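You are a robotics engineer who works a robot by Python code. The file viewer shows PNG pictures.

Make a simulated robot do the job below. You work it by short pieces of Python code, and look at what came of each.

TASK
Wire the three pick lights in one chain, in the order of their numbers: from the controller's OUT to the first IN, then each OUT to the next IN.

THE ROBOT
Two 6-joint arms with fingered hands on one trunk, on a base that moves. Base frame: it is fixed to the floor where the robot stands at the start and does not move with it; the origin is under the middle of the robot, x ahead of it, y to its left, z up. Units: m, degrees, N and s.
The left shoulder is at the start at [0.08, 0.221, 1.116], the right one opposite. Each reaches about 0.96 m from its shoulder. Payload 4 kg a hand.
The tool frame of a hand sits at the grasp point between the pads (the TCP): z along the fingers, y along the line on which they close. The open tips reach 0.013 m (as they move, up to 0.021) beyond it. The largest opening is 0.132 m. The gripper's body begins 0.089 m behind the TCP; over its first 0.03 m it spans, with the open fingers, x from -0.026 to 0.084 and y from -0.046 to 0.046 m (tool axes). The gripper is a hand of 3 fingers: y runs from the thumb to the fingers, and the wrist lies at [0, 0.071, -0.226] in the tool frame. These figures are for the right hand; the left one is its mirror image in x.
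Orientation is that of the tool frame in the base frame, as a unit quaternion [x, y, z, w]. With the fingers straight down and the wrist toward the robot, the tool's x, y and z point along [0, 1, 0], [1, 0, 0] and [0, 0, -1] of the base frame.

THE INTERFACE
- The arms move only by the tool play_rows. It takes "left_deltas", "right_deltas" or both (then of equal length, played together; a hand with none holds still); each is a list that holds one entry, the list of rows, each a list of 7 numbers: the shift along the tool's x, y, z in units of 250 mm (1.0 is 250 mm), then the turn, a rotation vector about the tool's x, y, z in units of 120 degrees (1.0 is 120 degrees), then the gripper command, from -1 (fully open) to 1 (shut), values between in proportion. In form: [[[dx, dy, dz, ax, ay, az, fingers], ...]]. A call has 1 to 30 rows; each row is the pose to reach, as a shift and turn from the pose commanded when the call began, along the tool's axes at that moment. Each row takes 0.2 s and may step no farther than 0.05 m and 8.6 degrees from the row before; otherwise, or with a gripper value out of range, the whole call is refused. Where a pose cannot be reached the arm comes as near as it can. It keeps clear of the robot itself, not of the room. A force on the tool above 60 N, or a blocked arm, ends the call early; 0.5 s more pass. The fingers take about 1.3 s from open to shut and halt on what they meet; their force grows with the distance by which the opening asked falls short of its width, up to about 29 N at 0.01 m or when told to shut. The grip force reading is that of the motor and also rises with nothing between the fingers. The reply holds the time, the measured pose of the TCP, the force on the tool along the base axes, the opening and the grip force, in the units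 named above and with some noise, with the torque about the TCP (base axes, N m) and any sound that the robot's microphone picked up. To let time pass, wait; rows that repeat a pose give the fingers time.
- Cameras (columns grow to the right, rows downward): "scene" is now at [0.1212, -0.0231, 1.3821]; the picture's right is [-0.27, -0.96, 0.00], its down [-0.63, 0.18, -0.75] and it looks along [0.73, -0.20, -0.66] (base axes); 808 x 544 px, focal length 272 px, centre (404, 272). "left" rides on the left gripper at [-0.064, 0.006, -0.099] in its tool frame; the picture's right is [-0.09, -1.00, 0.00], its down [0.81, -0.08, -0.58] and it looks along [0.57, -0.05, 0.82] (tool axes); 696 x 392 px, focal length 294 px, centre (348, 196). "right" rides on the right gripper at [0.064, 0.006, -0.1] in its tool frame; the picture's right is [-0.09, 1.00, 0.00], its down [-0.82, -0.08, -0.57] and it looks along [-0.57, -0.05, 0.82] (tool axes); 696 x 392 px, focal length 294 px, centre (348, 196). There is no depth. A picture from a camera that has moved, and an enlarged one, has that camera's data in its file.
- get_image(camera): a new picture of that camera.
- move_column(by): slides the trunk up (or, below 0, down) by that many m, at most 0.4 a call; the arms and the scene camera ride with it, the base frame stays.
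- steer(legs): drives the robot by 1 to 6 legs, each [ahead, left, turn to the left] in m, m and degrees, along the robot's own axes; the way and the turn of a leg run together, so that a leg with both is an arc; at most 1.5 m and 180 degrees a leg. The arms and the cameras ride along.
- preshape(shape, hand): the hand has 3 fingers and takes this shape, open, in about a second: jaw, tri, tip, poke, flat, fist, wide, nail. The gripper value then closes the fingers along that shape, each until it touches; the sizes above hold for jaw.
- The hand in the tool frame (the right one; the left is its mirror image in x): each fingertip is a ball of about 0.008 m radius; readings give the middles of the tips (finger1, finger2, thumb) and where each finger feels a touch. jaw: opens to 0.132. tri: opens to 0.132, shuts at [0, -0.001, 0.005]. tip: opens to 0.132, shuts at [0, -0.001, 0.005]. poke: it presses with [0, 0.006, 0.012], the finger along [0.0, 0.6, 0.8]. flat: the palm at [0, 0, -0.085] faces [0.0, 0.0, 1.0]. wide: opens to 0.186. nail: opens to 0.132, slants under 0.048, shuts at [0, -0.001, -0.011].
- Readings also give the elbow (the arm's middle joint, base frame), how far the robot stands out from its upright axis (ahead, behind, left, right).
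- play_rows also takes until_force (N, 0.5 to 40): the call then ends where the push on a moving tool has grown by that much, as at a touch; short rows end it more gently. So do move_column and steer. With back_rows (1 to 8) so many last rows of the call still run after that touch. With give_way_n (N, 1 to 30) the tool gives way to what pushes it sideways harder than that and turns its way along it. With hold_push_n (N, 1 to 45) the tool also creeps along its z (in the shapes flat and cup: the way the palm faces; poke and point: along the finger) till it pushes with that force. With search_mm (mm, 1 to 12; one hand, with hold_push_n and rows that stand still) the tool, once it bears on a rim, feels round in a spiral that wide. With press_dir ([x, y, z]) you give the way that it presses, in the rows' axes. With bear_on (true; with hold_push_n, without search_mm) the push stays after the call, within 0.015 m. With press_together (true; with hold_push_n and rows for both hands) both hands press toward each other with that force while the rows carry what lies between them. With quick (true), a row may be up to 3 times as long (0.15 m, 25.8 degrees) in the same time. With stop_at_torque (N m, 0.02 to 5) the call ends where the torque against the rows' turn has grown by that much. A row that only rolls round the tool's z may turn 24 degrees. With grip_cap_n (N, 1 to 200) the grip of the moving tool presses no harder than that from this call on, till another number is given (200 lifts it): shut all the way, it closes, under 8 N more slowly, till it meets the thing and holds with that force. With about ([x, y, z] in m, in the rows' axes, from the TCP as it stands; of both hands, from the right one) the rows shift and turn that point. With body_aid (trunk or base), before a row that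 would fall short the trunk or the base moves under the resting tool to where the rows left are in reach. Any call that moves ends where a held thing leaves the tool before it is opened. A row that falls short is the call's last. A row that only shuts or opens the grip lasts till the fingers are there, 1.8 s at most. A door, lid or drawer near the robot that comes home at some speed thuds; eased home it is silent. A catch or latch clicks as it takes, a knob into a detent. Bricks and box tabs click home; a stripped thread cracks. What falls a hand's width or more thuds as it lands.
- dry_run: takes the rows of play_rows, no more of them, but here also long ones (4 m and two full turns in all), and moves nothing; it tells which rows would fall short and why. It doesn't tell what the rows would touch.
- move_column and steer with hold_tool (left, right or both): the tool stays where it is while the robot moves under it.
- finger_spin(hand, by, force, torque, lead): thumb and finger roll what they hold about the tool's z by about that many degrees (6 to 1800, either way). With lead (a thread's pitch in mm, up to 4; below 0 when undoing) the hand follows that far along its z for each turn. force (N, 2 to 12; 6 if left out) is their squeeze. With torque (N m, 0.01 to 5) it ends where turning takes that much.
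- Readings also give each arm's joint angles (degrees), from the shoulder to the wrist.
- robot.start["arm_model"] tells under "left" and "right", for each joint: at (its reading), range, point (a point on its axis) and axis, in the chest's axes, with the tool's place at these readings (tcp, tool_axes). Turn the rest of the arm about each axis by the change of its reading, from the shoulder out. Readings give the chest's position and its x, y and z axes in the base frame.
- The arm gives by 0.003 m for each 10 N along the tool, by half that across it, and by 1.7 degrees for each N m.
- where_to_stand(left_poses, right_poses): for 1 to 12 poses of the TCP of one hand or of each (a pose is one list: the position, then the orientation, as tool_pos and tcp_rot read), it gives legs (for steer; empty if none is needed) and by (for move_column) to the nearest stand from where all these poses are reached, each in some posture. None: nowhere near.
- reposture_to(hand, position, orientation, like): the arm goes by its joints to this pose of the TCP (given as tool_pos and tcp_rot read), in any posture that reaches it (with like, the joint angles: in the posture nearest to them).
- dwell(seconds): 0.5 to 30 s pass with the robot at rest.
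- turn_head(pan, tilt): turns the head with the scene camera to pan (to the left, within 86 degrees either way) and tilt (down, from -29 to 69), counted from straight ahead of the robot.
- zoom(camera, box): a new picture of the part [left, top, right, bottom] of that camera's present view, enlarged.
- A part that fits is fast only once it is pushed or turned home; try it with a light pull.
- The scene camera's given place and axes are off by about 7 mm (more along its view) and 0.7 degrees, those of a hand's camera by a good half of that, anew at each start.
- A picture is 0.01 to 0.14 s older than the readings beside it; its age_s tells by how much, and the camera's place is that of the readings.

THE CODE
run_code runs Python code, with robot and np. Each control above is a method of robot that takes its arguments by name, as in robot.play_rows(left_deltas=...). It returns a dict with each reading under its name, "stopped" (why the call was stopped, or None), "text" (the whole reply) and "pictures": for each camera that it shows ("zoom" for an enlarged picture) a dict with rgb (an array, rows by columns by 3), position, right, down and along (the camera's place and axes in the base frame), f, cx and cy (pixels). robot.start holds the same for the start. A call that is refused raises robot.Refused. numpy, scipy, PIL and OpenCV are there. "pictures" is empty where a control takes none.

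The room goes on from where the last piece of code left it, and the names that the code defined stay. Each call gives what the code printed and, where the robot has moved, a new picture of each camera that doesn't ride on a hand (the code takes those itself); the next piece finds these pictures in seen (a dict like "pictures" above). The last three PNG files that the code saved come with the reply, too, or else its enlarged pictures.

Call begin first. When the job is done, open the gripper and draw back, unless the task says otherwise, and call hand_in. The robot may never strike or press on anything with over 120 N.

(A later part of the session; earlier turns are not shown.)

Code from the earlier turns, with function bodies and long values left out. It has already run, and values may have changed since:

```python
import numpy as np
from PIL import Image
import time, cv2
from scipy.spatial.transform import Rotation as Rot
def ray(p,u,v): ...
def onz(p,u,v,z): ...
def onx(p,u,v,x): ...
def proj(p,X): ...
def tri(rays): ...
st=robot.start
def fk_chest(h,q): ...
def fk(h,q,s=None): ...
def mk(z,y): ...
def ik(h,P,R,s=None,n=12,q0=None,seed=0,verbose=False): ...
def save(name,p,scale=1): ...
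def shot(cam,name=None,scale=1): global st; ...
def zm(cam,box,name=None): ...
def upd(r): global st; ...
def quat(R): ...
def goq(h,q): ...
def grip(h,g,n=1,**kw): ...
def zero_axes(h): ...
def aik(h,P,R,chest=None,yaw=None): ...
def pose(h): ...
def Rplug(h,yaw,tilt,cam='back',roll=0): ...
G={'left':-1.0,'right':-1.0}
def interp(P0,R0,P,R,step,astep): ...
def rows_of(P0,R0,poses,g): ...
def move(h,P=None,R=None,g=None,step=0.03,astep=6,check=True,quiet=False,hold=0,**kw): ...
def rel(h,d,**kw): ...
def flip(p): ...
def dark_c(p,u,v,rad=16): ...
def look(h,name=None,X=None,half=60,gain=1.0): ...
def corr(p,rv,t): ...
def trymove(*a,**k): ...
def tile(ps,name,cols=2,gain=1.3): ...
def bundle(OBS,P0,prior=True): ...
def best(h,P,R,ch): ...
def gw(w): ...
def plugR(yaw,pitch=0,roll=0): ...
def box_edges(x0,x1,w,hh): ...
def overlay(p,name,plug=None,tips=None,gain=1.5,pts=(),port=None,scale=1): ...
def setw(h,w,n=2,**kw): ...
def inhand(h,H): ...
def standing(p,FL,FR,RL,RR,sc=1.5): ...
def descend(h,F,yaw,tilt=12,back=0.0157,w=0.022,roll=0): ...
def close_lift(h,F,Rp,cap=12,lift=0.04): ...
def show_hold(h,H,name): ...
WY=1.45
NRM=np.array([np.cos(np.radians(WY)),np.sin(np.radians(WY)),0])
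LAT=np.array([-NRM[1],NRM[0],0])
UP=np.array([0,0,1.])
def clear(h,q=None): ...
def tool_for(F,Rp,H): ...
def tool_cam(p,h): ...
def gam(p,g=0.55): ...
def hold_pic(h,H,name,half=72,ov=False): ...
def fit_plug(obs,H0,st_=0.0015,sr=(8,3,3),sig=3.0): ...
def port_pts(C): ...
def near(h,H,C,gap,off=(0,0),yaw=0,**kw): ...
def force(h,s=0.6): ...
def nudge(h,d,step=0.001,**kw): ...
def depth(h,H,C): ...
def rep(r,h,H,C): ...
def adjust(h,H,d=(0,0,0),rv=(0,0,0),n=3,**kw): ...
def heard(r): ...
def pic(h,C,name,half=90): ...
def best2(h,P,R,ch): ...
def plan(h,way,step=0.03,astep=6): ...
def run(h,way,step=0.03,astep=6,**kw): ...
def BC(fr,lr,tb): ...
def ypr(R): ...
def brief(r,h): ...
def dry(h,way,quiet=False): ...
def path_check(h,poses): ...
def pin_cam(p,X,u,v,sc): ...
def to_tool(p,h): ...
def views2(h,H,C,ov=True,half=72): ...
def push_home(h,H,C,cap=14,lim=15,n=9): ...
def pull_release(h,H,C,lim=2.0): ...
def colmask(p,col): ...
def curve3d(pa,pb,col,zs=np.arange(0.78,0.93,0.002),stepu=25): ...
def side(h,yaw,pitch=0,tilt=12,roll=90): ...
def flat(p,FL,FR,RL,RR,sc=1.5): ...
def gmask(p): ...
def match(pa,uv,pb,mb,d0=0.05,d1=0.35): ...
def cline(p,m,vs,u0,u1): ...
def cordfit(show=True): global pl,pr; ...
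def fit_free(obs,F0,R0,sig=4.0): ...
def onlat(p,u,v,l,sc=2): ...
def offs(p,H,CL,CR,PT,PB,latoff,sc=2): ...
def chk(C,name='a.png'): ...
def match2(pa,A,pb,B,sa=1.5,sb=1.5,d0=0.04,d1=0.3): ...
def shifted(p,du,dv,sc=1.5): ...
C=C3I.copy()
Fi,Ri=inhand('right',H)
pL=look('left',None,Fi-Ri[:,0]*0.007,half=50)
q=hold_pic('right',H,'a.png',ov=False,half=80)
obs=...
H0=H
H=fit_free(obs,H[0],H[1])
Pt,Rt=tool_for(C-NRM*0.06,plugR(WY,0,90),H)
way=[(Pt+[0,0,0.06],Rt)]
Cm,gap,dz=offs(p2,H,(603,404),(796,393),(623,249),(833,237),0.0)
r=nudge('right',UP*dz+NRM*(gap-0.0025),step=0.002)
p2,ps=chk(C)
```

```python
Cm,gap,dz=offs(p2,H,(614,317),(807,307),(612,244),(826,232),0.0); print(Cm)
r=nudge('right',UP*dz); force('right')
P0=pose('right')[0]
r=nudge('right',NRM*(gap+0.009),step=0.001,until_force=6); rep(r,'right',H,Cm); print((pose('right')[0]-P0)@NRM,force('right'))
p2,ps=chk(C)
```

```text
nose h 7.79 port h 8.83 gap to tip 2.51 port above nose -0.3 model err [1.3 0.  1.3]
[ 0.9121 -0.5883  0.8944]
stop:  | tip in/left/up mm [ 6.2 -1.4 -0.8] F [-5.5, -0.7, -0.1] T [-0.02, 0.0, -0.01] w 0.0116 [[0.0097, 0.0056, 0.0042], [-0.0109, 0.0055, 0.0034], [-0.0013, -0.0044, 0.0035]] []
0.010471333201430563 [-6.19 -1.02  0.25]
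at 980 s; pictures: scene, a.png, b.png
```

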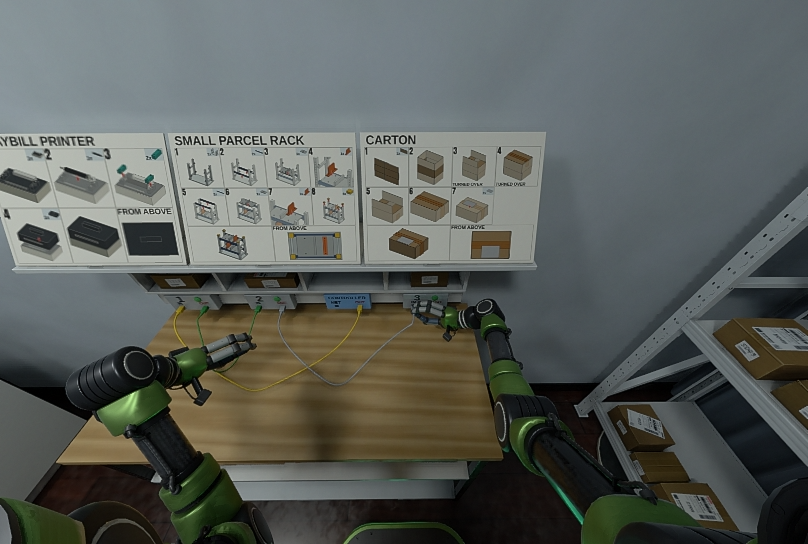

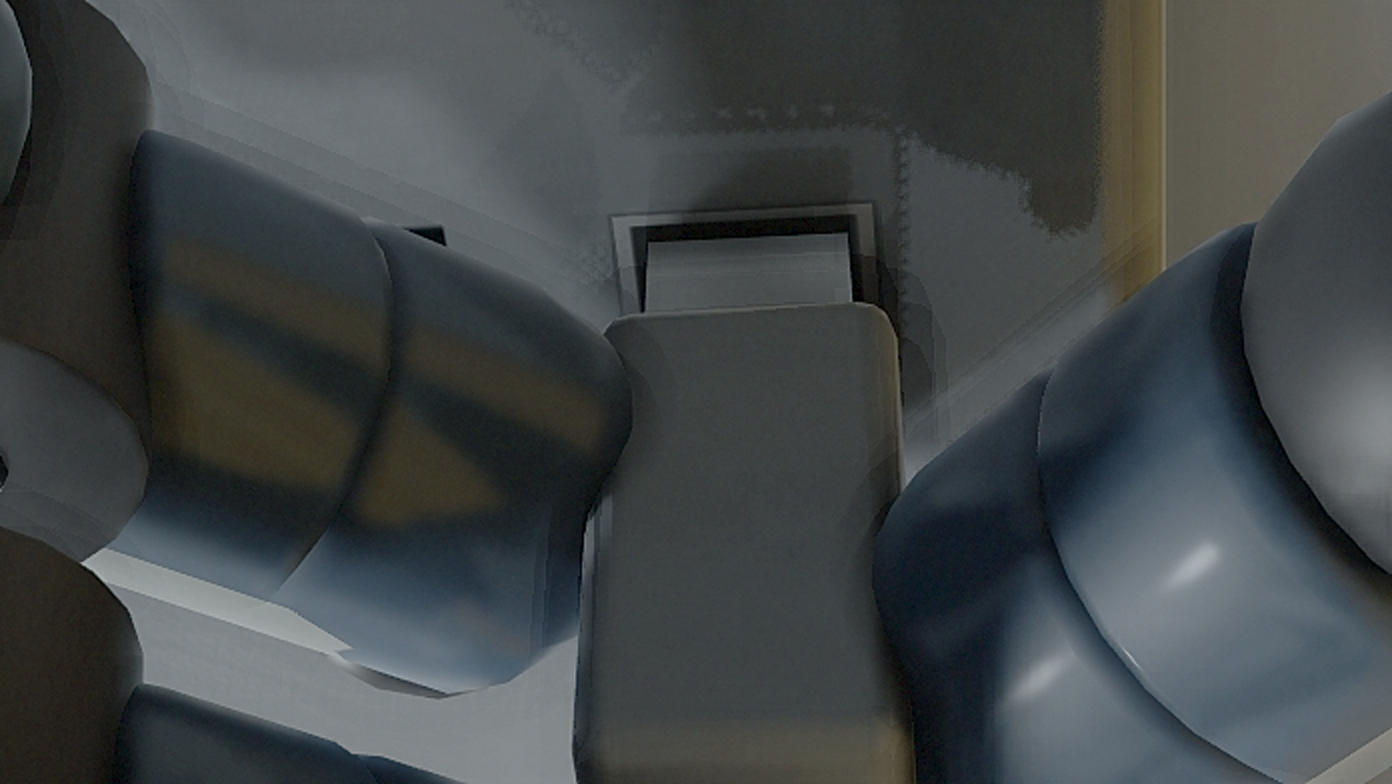

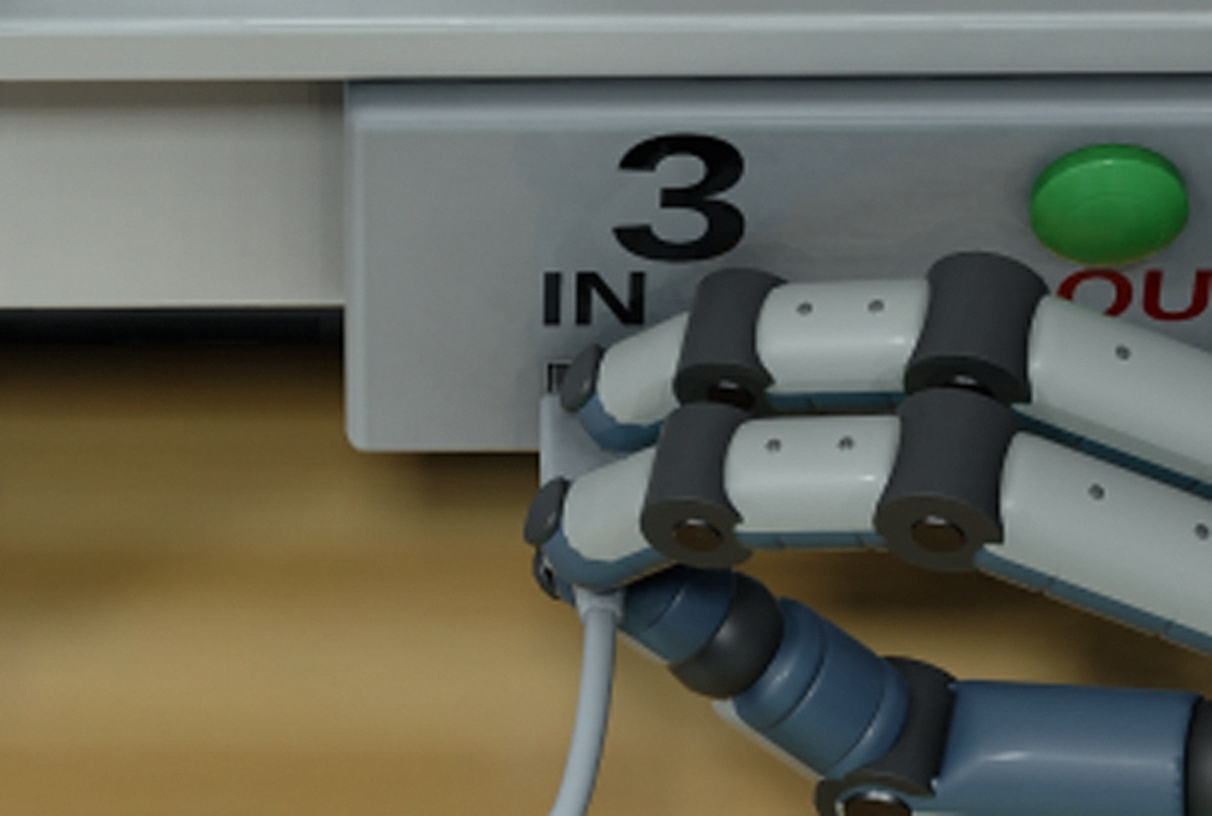

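```python
C=np.array([0.9125,-0.5880,0.8944])
r=nudge('right',-NRM*0.0015); print(force('right'))
r=setw('right',0.017,3); print(r.get('right_touch'),r['right_gripper_width'],r['right_fingertips'])
Fa=C-NRM*0.0058
Rn=Rplug('right',WY,16,roll=94); Pn=Fa-NRM*0.0208-LAT*0.0055
print('shift',((Pn-pose('right')[0])*1e3).round(1))
move('right',Pn,Rn,step=0.002,astep=2); print(st.get('right_touch'))
p2=look('right',None,C-NRM*0.015,half=80); overlay(gam(p2,0.6),'a.png',(Fa,plugR(WY,0,90)),None,scale=2,gain=1.1)
ps=look('scene',None,C-NRM*0.012-LAT*0.02,half=30); overlay(ps,'b.png',None,None,scale=1.5)
```

```text
[-4.46 -1.09  0.69]
None 0.0158 [[0.0109, 0.0146, 0.0047], [-0.0123, 0.0123, 0.0041], [-0.0002, -0.0144, 0.0029]]
shift [-2.3 -1.9  1.5]
right t 984.3 stop None pos [0.8862, -0.5943, 0.8938] F [0.4, 0.6, -0.8] w 0.0154 gf 0.0 q [5.1, 30.5, 0.0, 53.9, 54.2, -78.5, -87.4] []
[None, None, [-0.0002, -0.0054, 0.0033]]
at 984 s; pictures: scene, a.png, b.png
```

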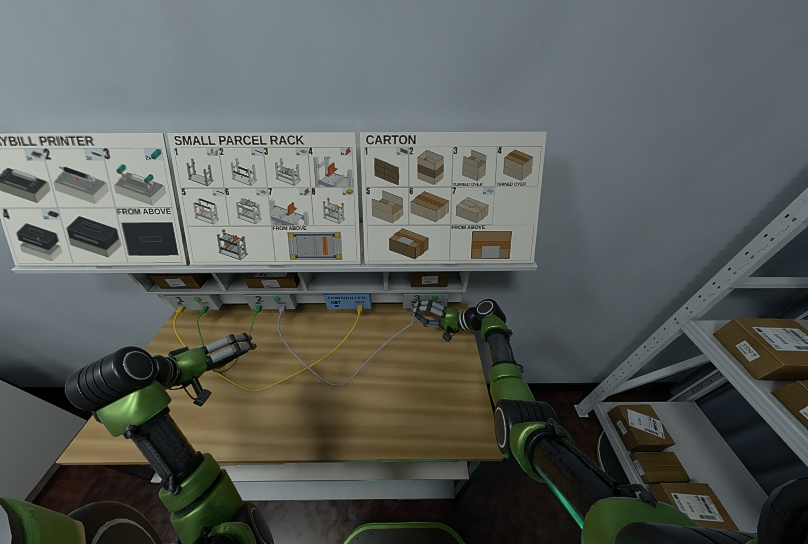

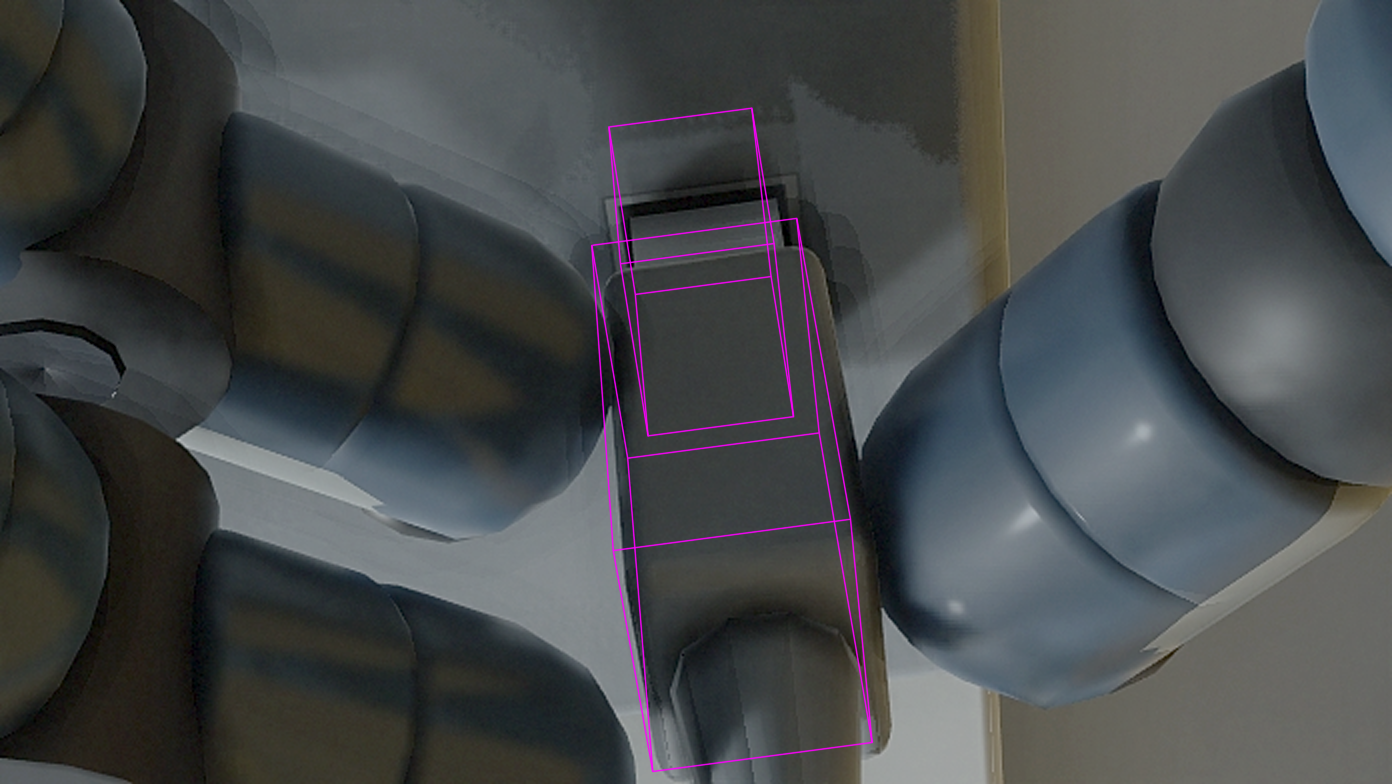

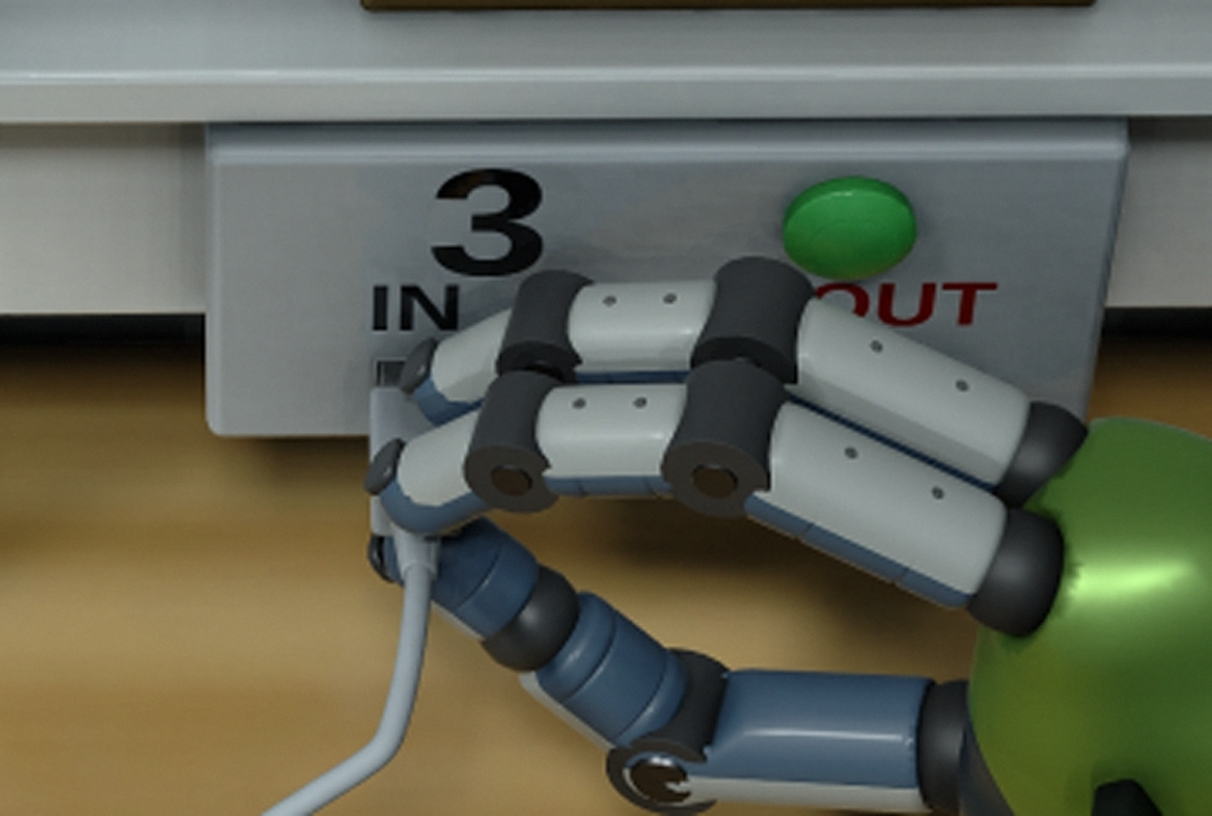

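```python
r=setw('right',0.020,3)
r=nudge('right',LAT*0.0015-NRM*0.0006-UP*0.0005)
P,R=pose('right'); H=(R.T@(Fa-P),R.T@plugR(WY,0,90))
sn=push_home('right',H,C,cap=14,lim=13.5); print(sn)
p2=look('right',None,C-NRM*0.010,half=72); overlay(gam(p2,0.6),'a.png',None,None,scale=2,gain=1.1)
ps=look('scene',None,C-NRM*0.012-LAT*0.02,half=30); overlay(ps,'b.png',None,None,scale=1.5)
```

```text
stop:  | tip in/left/up mm [7.1 0.2 0.1] F [0.3, 0.5, -0.2] T [0.03, 0.01, 0.01] w 0.005 [[0.0098, 0.0035, 0.0038], [-0.0118, 0.0064, 0.0045], [0.0003, -0.0055, 0.0038]] []
[[0.012, 0.009, 0.0048], [-0.0122, 0.011, 0.006], [-0.0001, -0.0122, 0.0039]] [-0.22  0.08  0.1 ]
0.3 [-2.74  0.65  0.02] [] [[0.0097, 0.0036, 0.0041], [-0.0117, 0.0054, 0.0053], [0.0004, -0.0062, 0.0045]]
-0.7 [-5.96 -0.27  0.62] [] [[0.0098, 0.004, 0.0039], [-0.0116, 0.0061, 0.0045], [-0.0003, -0.0065, 0.0038]]
0.4 [-8.26 -0.36  1.67] [] [[0.0104, 0.0039, 0.0047], [-0.012, 0.0062, 0.0052], [0.0001, -0.0064, 0.0041]]
1.0 [-10.9    0.11   1.69] [] [[0.0099, 0.004, 0.0051], [-0.0121, 0.0066, 0.0048], [-0.0002, -0.0058, 0.0037]]
4.6 [-10.82  -0.15   1.96] [] [[0.0104, 0.0045, 0.0052], [-0.0116, 0.0053, 0.0044], [-0.0009, -0.0052, 0.0038]]
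5.2 [-10.56  -0.79   1.5 ] ['heard: snap'] [[0.0097, 0.0035, 0.0046], [-0.0129, 0.0067, 0.0063], [0.0002, -0.0061, 0.0037]]
5.4 [-13.37  -0.5    1.7 ] [] [[0.01, 0.0029, 0.0043], [-0.0124, 0.0076, 0.0073], [-0.0003, -0.006, 0.0051]]
5.5 [-16.49  -0.28   2.37] [] [[0.0098, 0.0042, 0.003], [-0.0141, 0.0078, 0.0094], [-0.0002, -0.0068, 0.0044]]
True
at 999 s; pictures: scene, a.png, b.png
```

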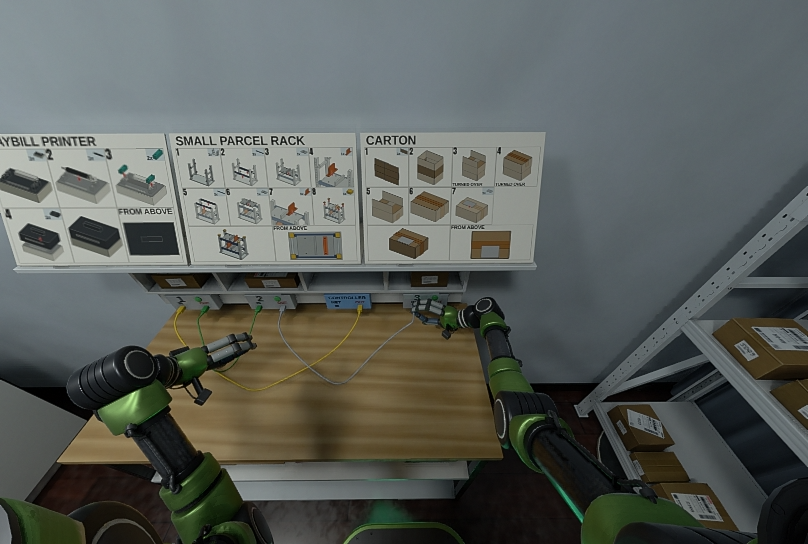

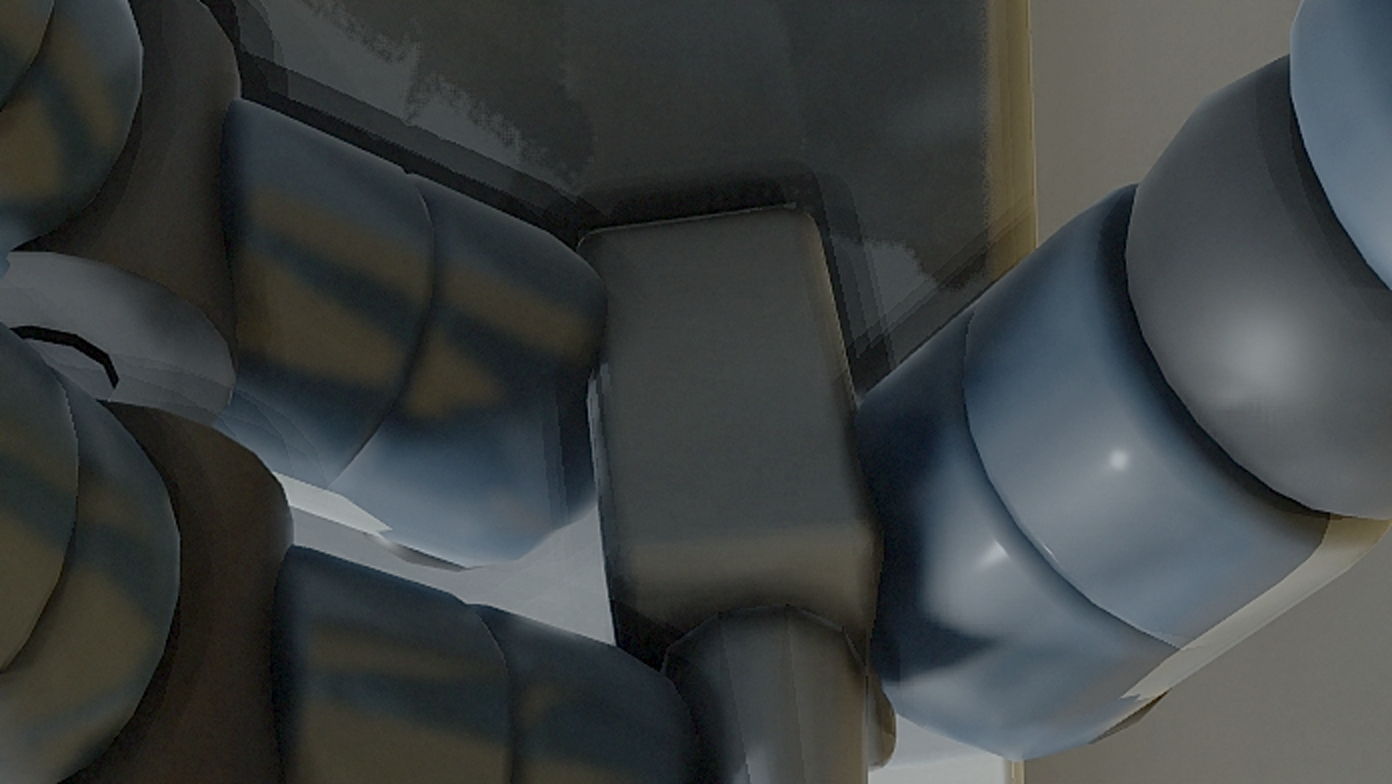

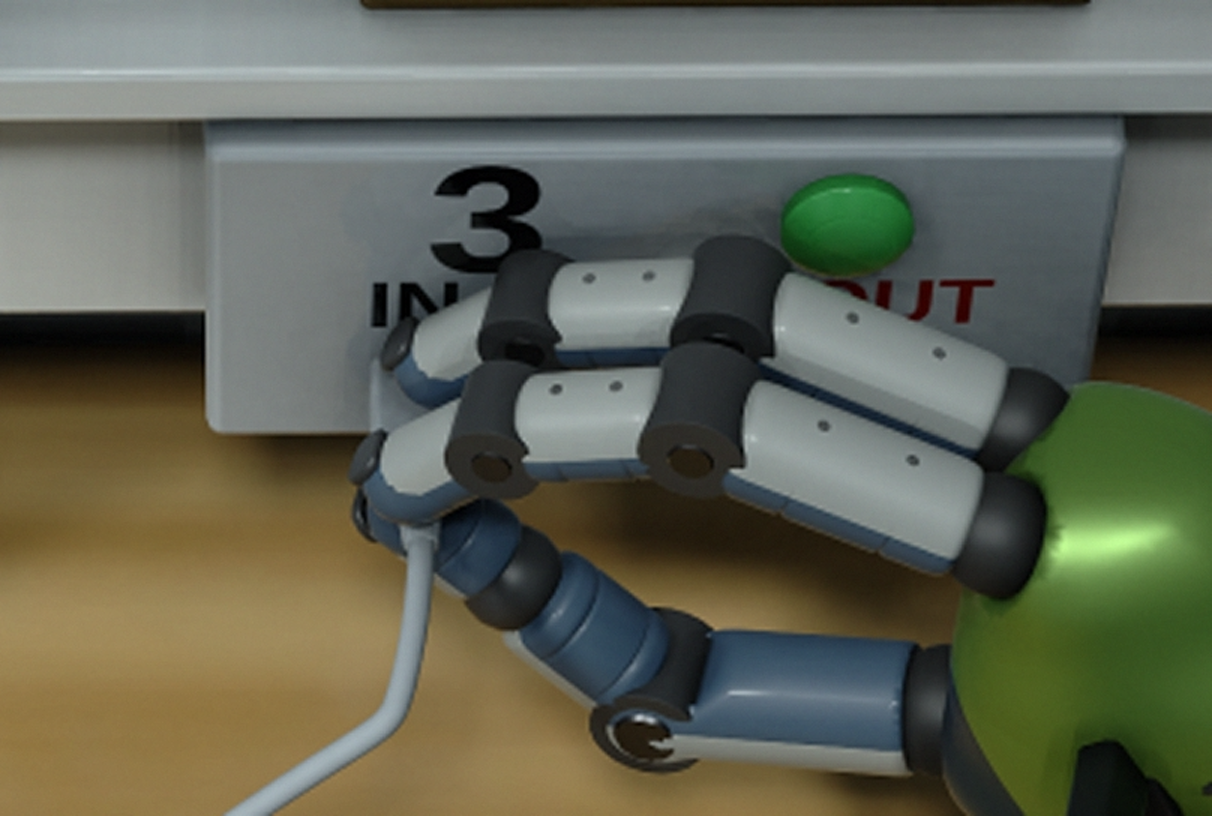

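```python
pull_release('right',H,C)
P,R=pose('right')
p2=look('right',None,C-NRM*0.010,half=60); overlay(gam(p2,0.6),'a.png',None,None,scale=1.5,gain=1.1)
way=[(P+[-0.04,-0.02,0.01],R),(np.array([0.74,-0.72,0.97]),Rplug('right',0,22,roll=85))]
if dry('right',way): r=run('right',way,step=0.012,astep=5)
p=look('scene','s.png',np.array([0.80,-0.38,0.85]),half=140)
```

```text
-12.7 []; -6.5 []; -4.0 []; -1.3 []; -1.1 []; 5.0 []; stop:  | tip in/left/up mm [12.5 -0.7  2.6] F [-1.1, 0.5, 0.1] T [-0.01, -0.04, 0.01] w 0.0192 [None, [-0.0178, 0.017, 0.0095], None] []
right t 1010.8 stop None pos [0.874, -0.631, 0.8922] F [0.1, 0.4, 0.6] w 0.019 gf 0.1 q [8.9, 28.6, 0.0, 56.6, 54.1, -81.9, -88.8] []
dry: every row is in reach
right fingertips at the last pose, as now bent (base frame): [[0.731, -0.71, 0.986], [0.754, -0.719, 0.986], [0.742, -0.719, 0.95]]
right t 1014.6 stop None pos [0.74, -0.7212, 0.9698] F [-0.1, 0.3, -0.2] w 0.019 gf 0.0 q [21.6, 6.9, 0.0, 106.5, 47.2, -103.8, -73.3] []
at 1015 s; pictures: scene, a.png, s.png
```

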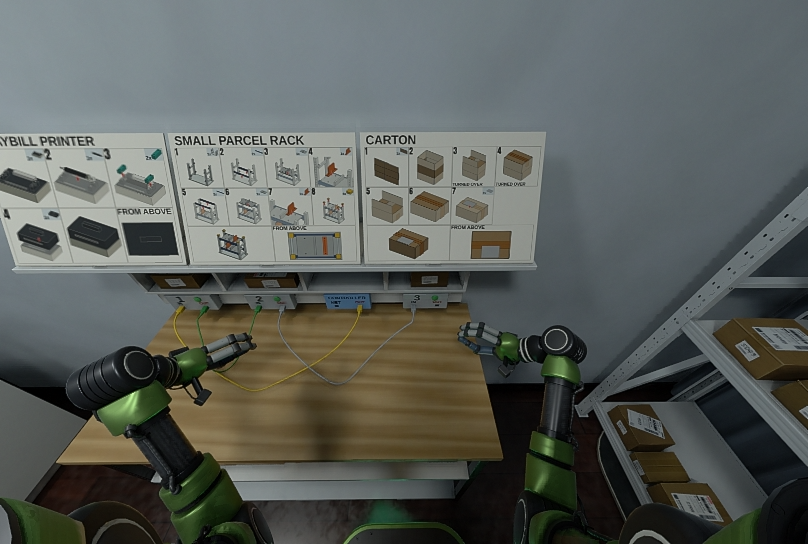

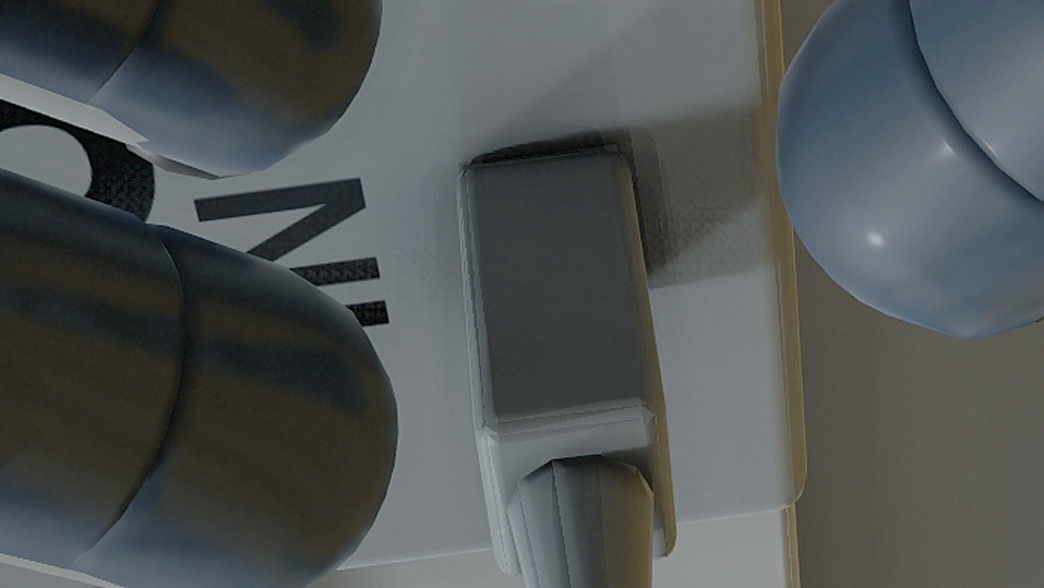

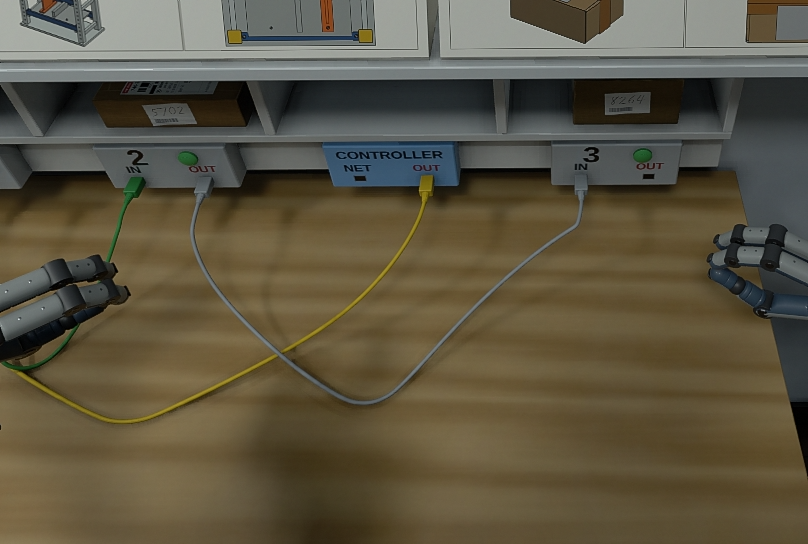

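```python
r=upd(robot.move_column(by=0.05)); print(r['stopped'])
r=upd(robot.steer(legs=[[-0.10,0,0],[0,0.37,0]])); print(r['stopped'],r['chest position'])
G['left']=G['right']=-1.0
r=upd(robot.play_rows(left_deltas=[[[0,0,0,0,0,0,-1.0]]*3],right_deltas=[[[0,0,0,0,0,0,-1.0]]*3])); print(r['left_gripper_width'],r['right_gripper_width'],r['left_tool_pos'],r['right_tool_pos'])
ports={'COUT':(0.908,-0.4075),'1IN':(0.894,0.192),'1OUT':(0.896,0.1125),'2IN':(0.901,-0.0675),'2OUT':(0.903,-0.1475),'3IN':(0.913,-0.588)}
ims=[]
for k,(x,y) in ports.items():
    z=look('scene',None,np.array([x-0.012,y+0.008,0.897]),half=18); im=cv2.resize(gam(z,0.75)['rgb'],(520,350)); cv2.putText(im,k,(8,26),0,0.8,(255,0,255),2); ims.append(im)
Image.fromarray(np.vstack([np.hstack(ims[:3]),np.hstack(ims[3:])])).save('a.png')
p=look('scene','s.png',np.array([0.78,-0.2,0.85]),half=165,gain=1.2)
```

```text
None
None [0.0756, -0.1901, 1.3738]
0.1316 0.1316 [0.5498, 0.188, 1.0796] [0.6315, -0.3528, 1.0202]
at 1021 s; pictures: scene, a.png, s.png
```

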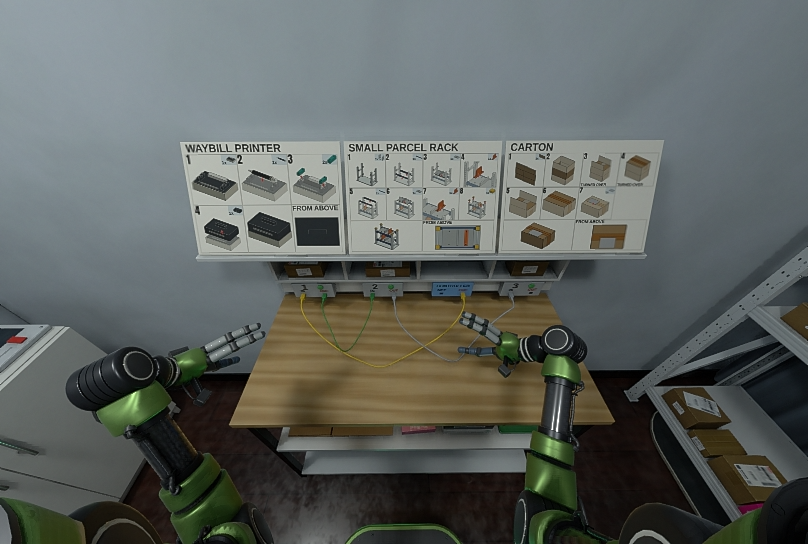

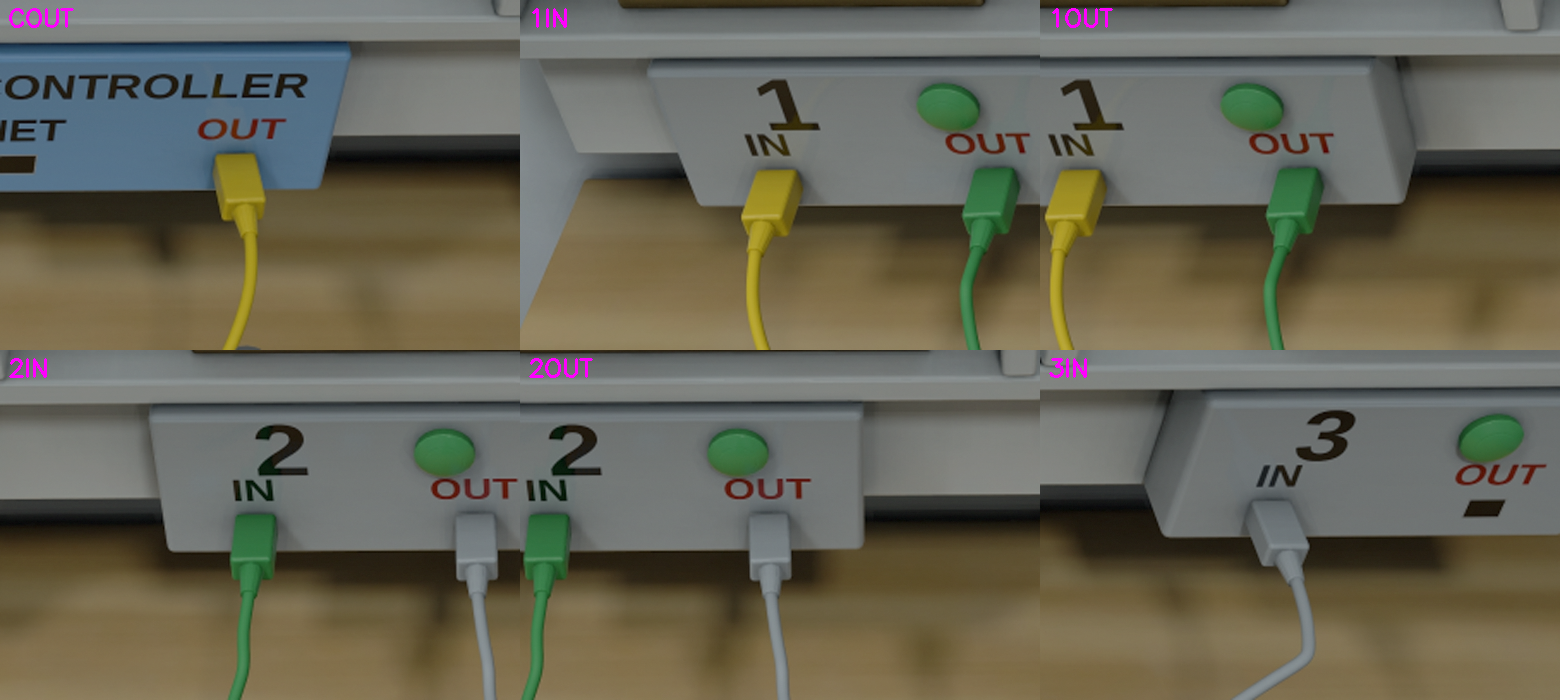

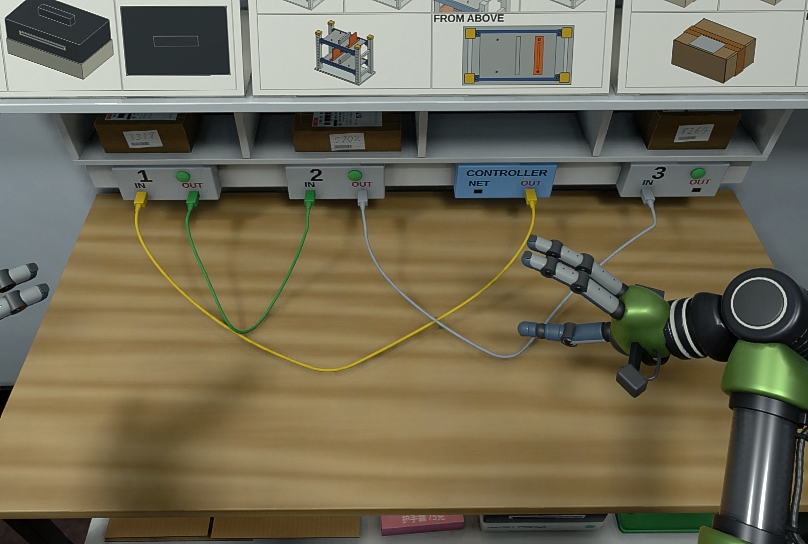

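```python
r=upd(robot.steer(legs=[[-0.07,0,0]])); print(r['stopped'],r['chest position'])
r=upd(robot.move_column(by=0.06)); print(r['stopped'])
P,R=pose('right')
way=[(P+[-0.01,-0.16,0.0],Rplug('right',-5,35,roll=70))]
print(aik('right',*way[0])[:1])
try:
    if dry('right',way): r=run('right',way)
except RuntimeError as e: print(e)
r=upd(robot.dwell(seconds=4)); print(heard(r),r['left_tool_pos'],r['right_tool_pos'])
p=look('scene','s.png',np.array([0.78,-0.2,0.85]),half=140,gain=1.2)
```

```text
None [0.0076, -0.1982, 1.375]
None
[(np.float64(9.8), array([  37.7,    7.1,    0. ,  113.9,   34.2, -105.2,  -77.4]))]
dry: every row is in reach
right fingertips at the last pose, as now bent (base frame): [[0.548, -0.478, 1.145], [0.566, -0.493, 1.15], [0.552, -0.537, 1.008]]
right t 1026.2 stop None pos [0.5515, -0.5145, 1.0791] F [-0.5, -0.2, 0.7] w 0.1315 gf 0.2 q [38.2, 6.7, 0.0, 114.5, 34.6, -105.3, -77.4] []
[] [0.4795, 0.186, 1.1389] [0.5516, -0.5144, 1.0791]
at 1030 s; pictures: scene, s.png
```

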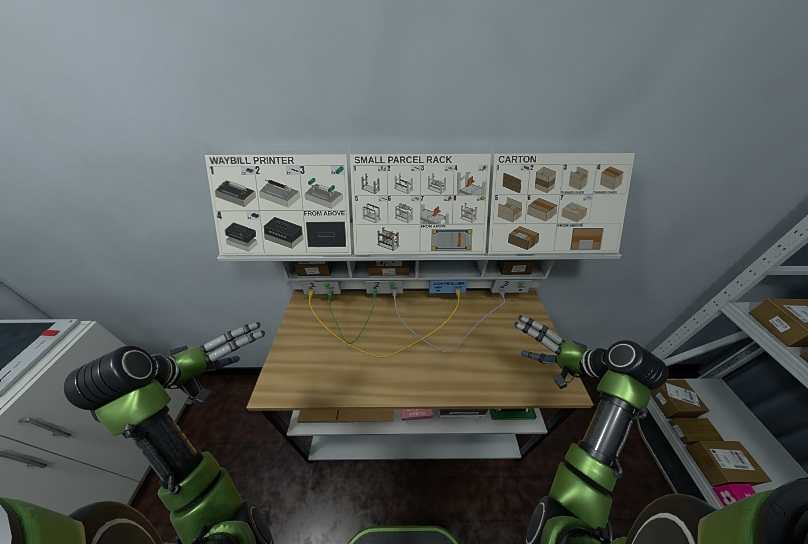

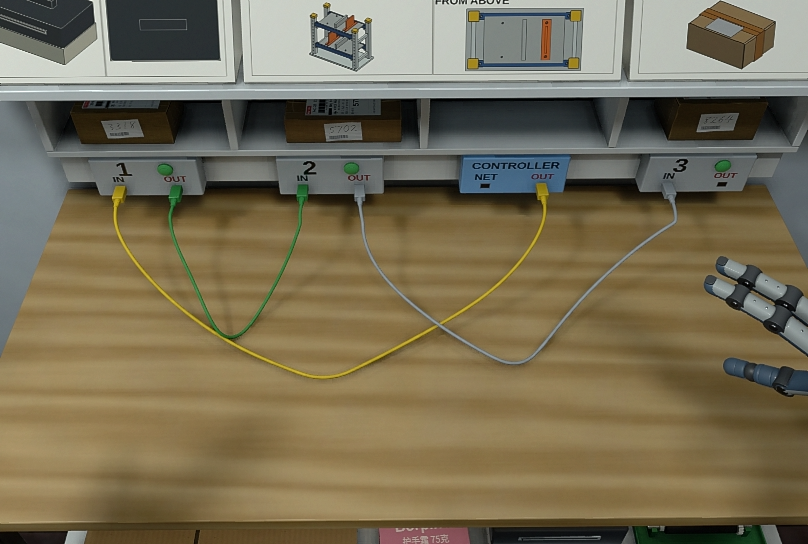

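Request:
hand_in()

```text
Handed in.
```

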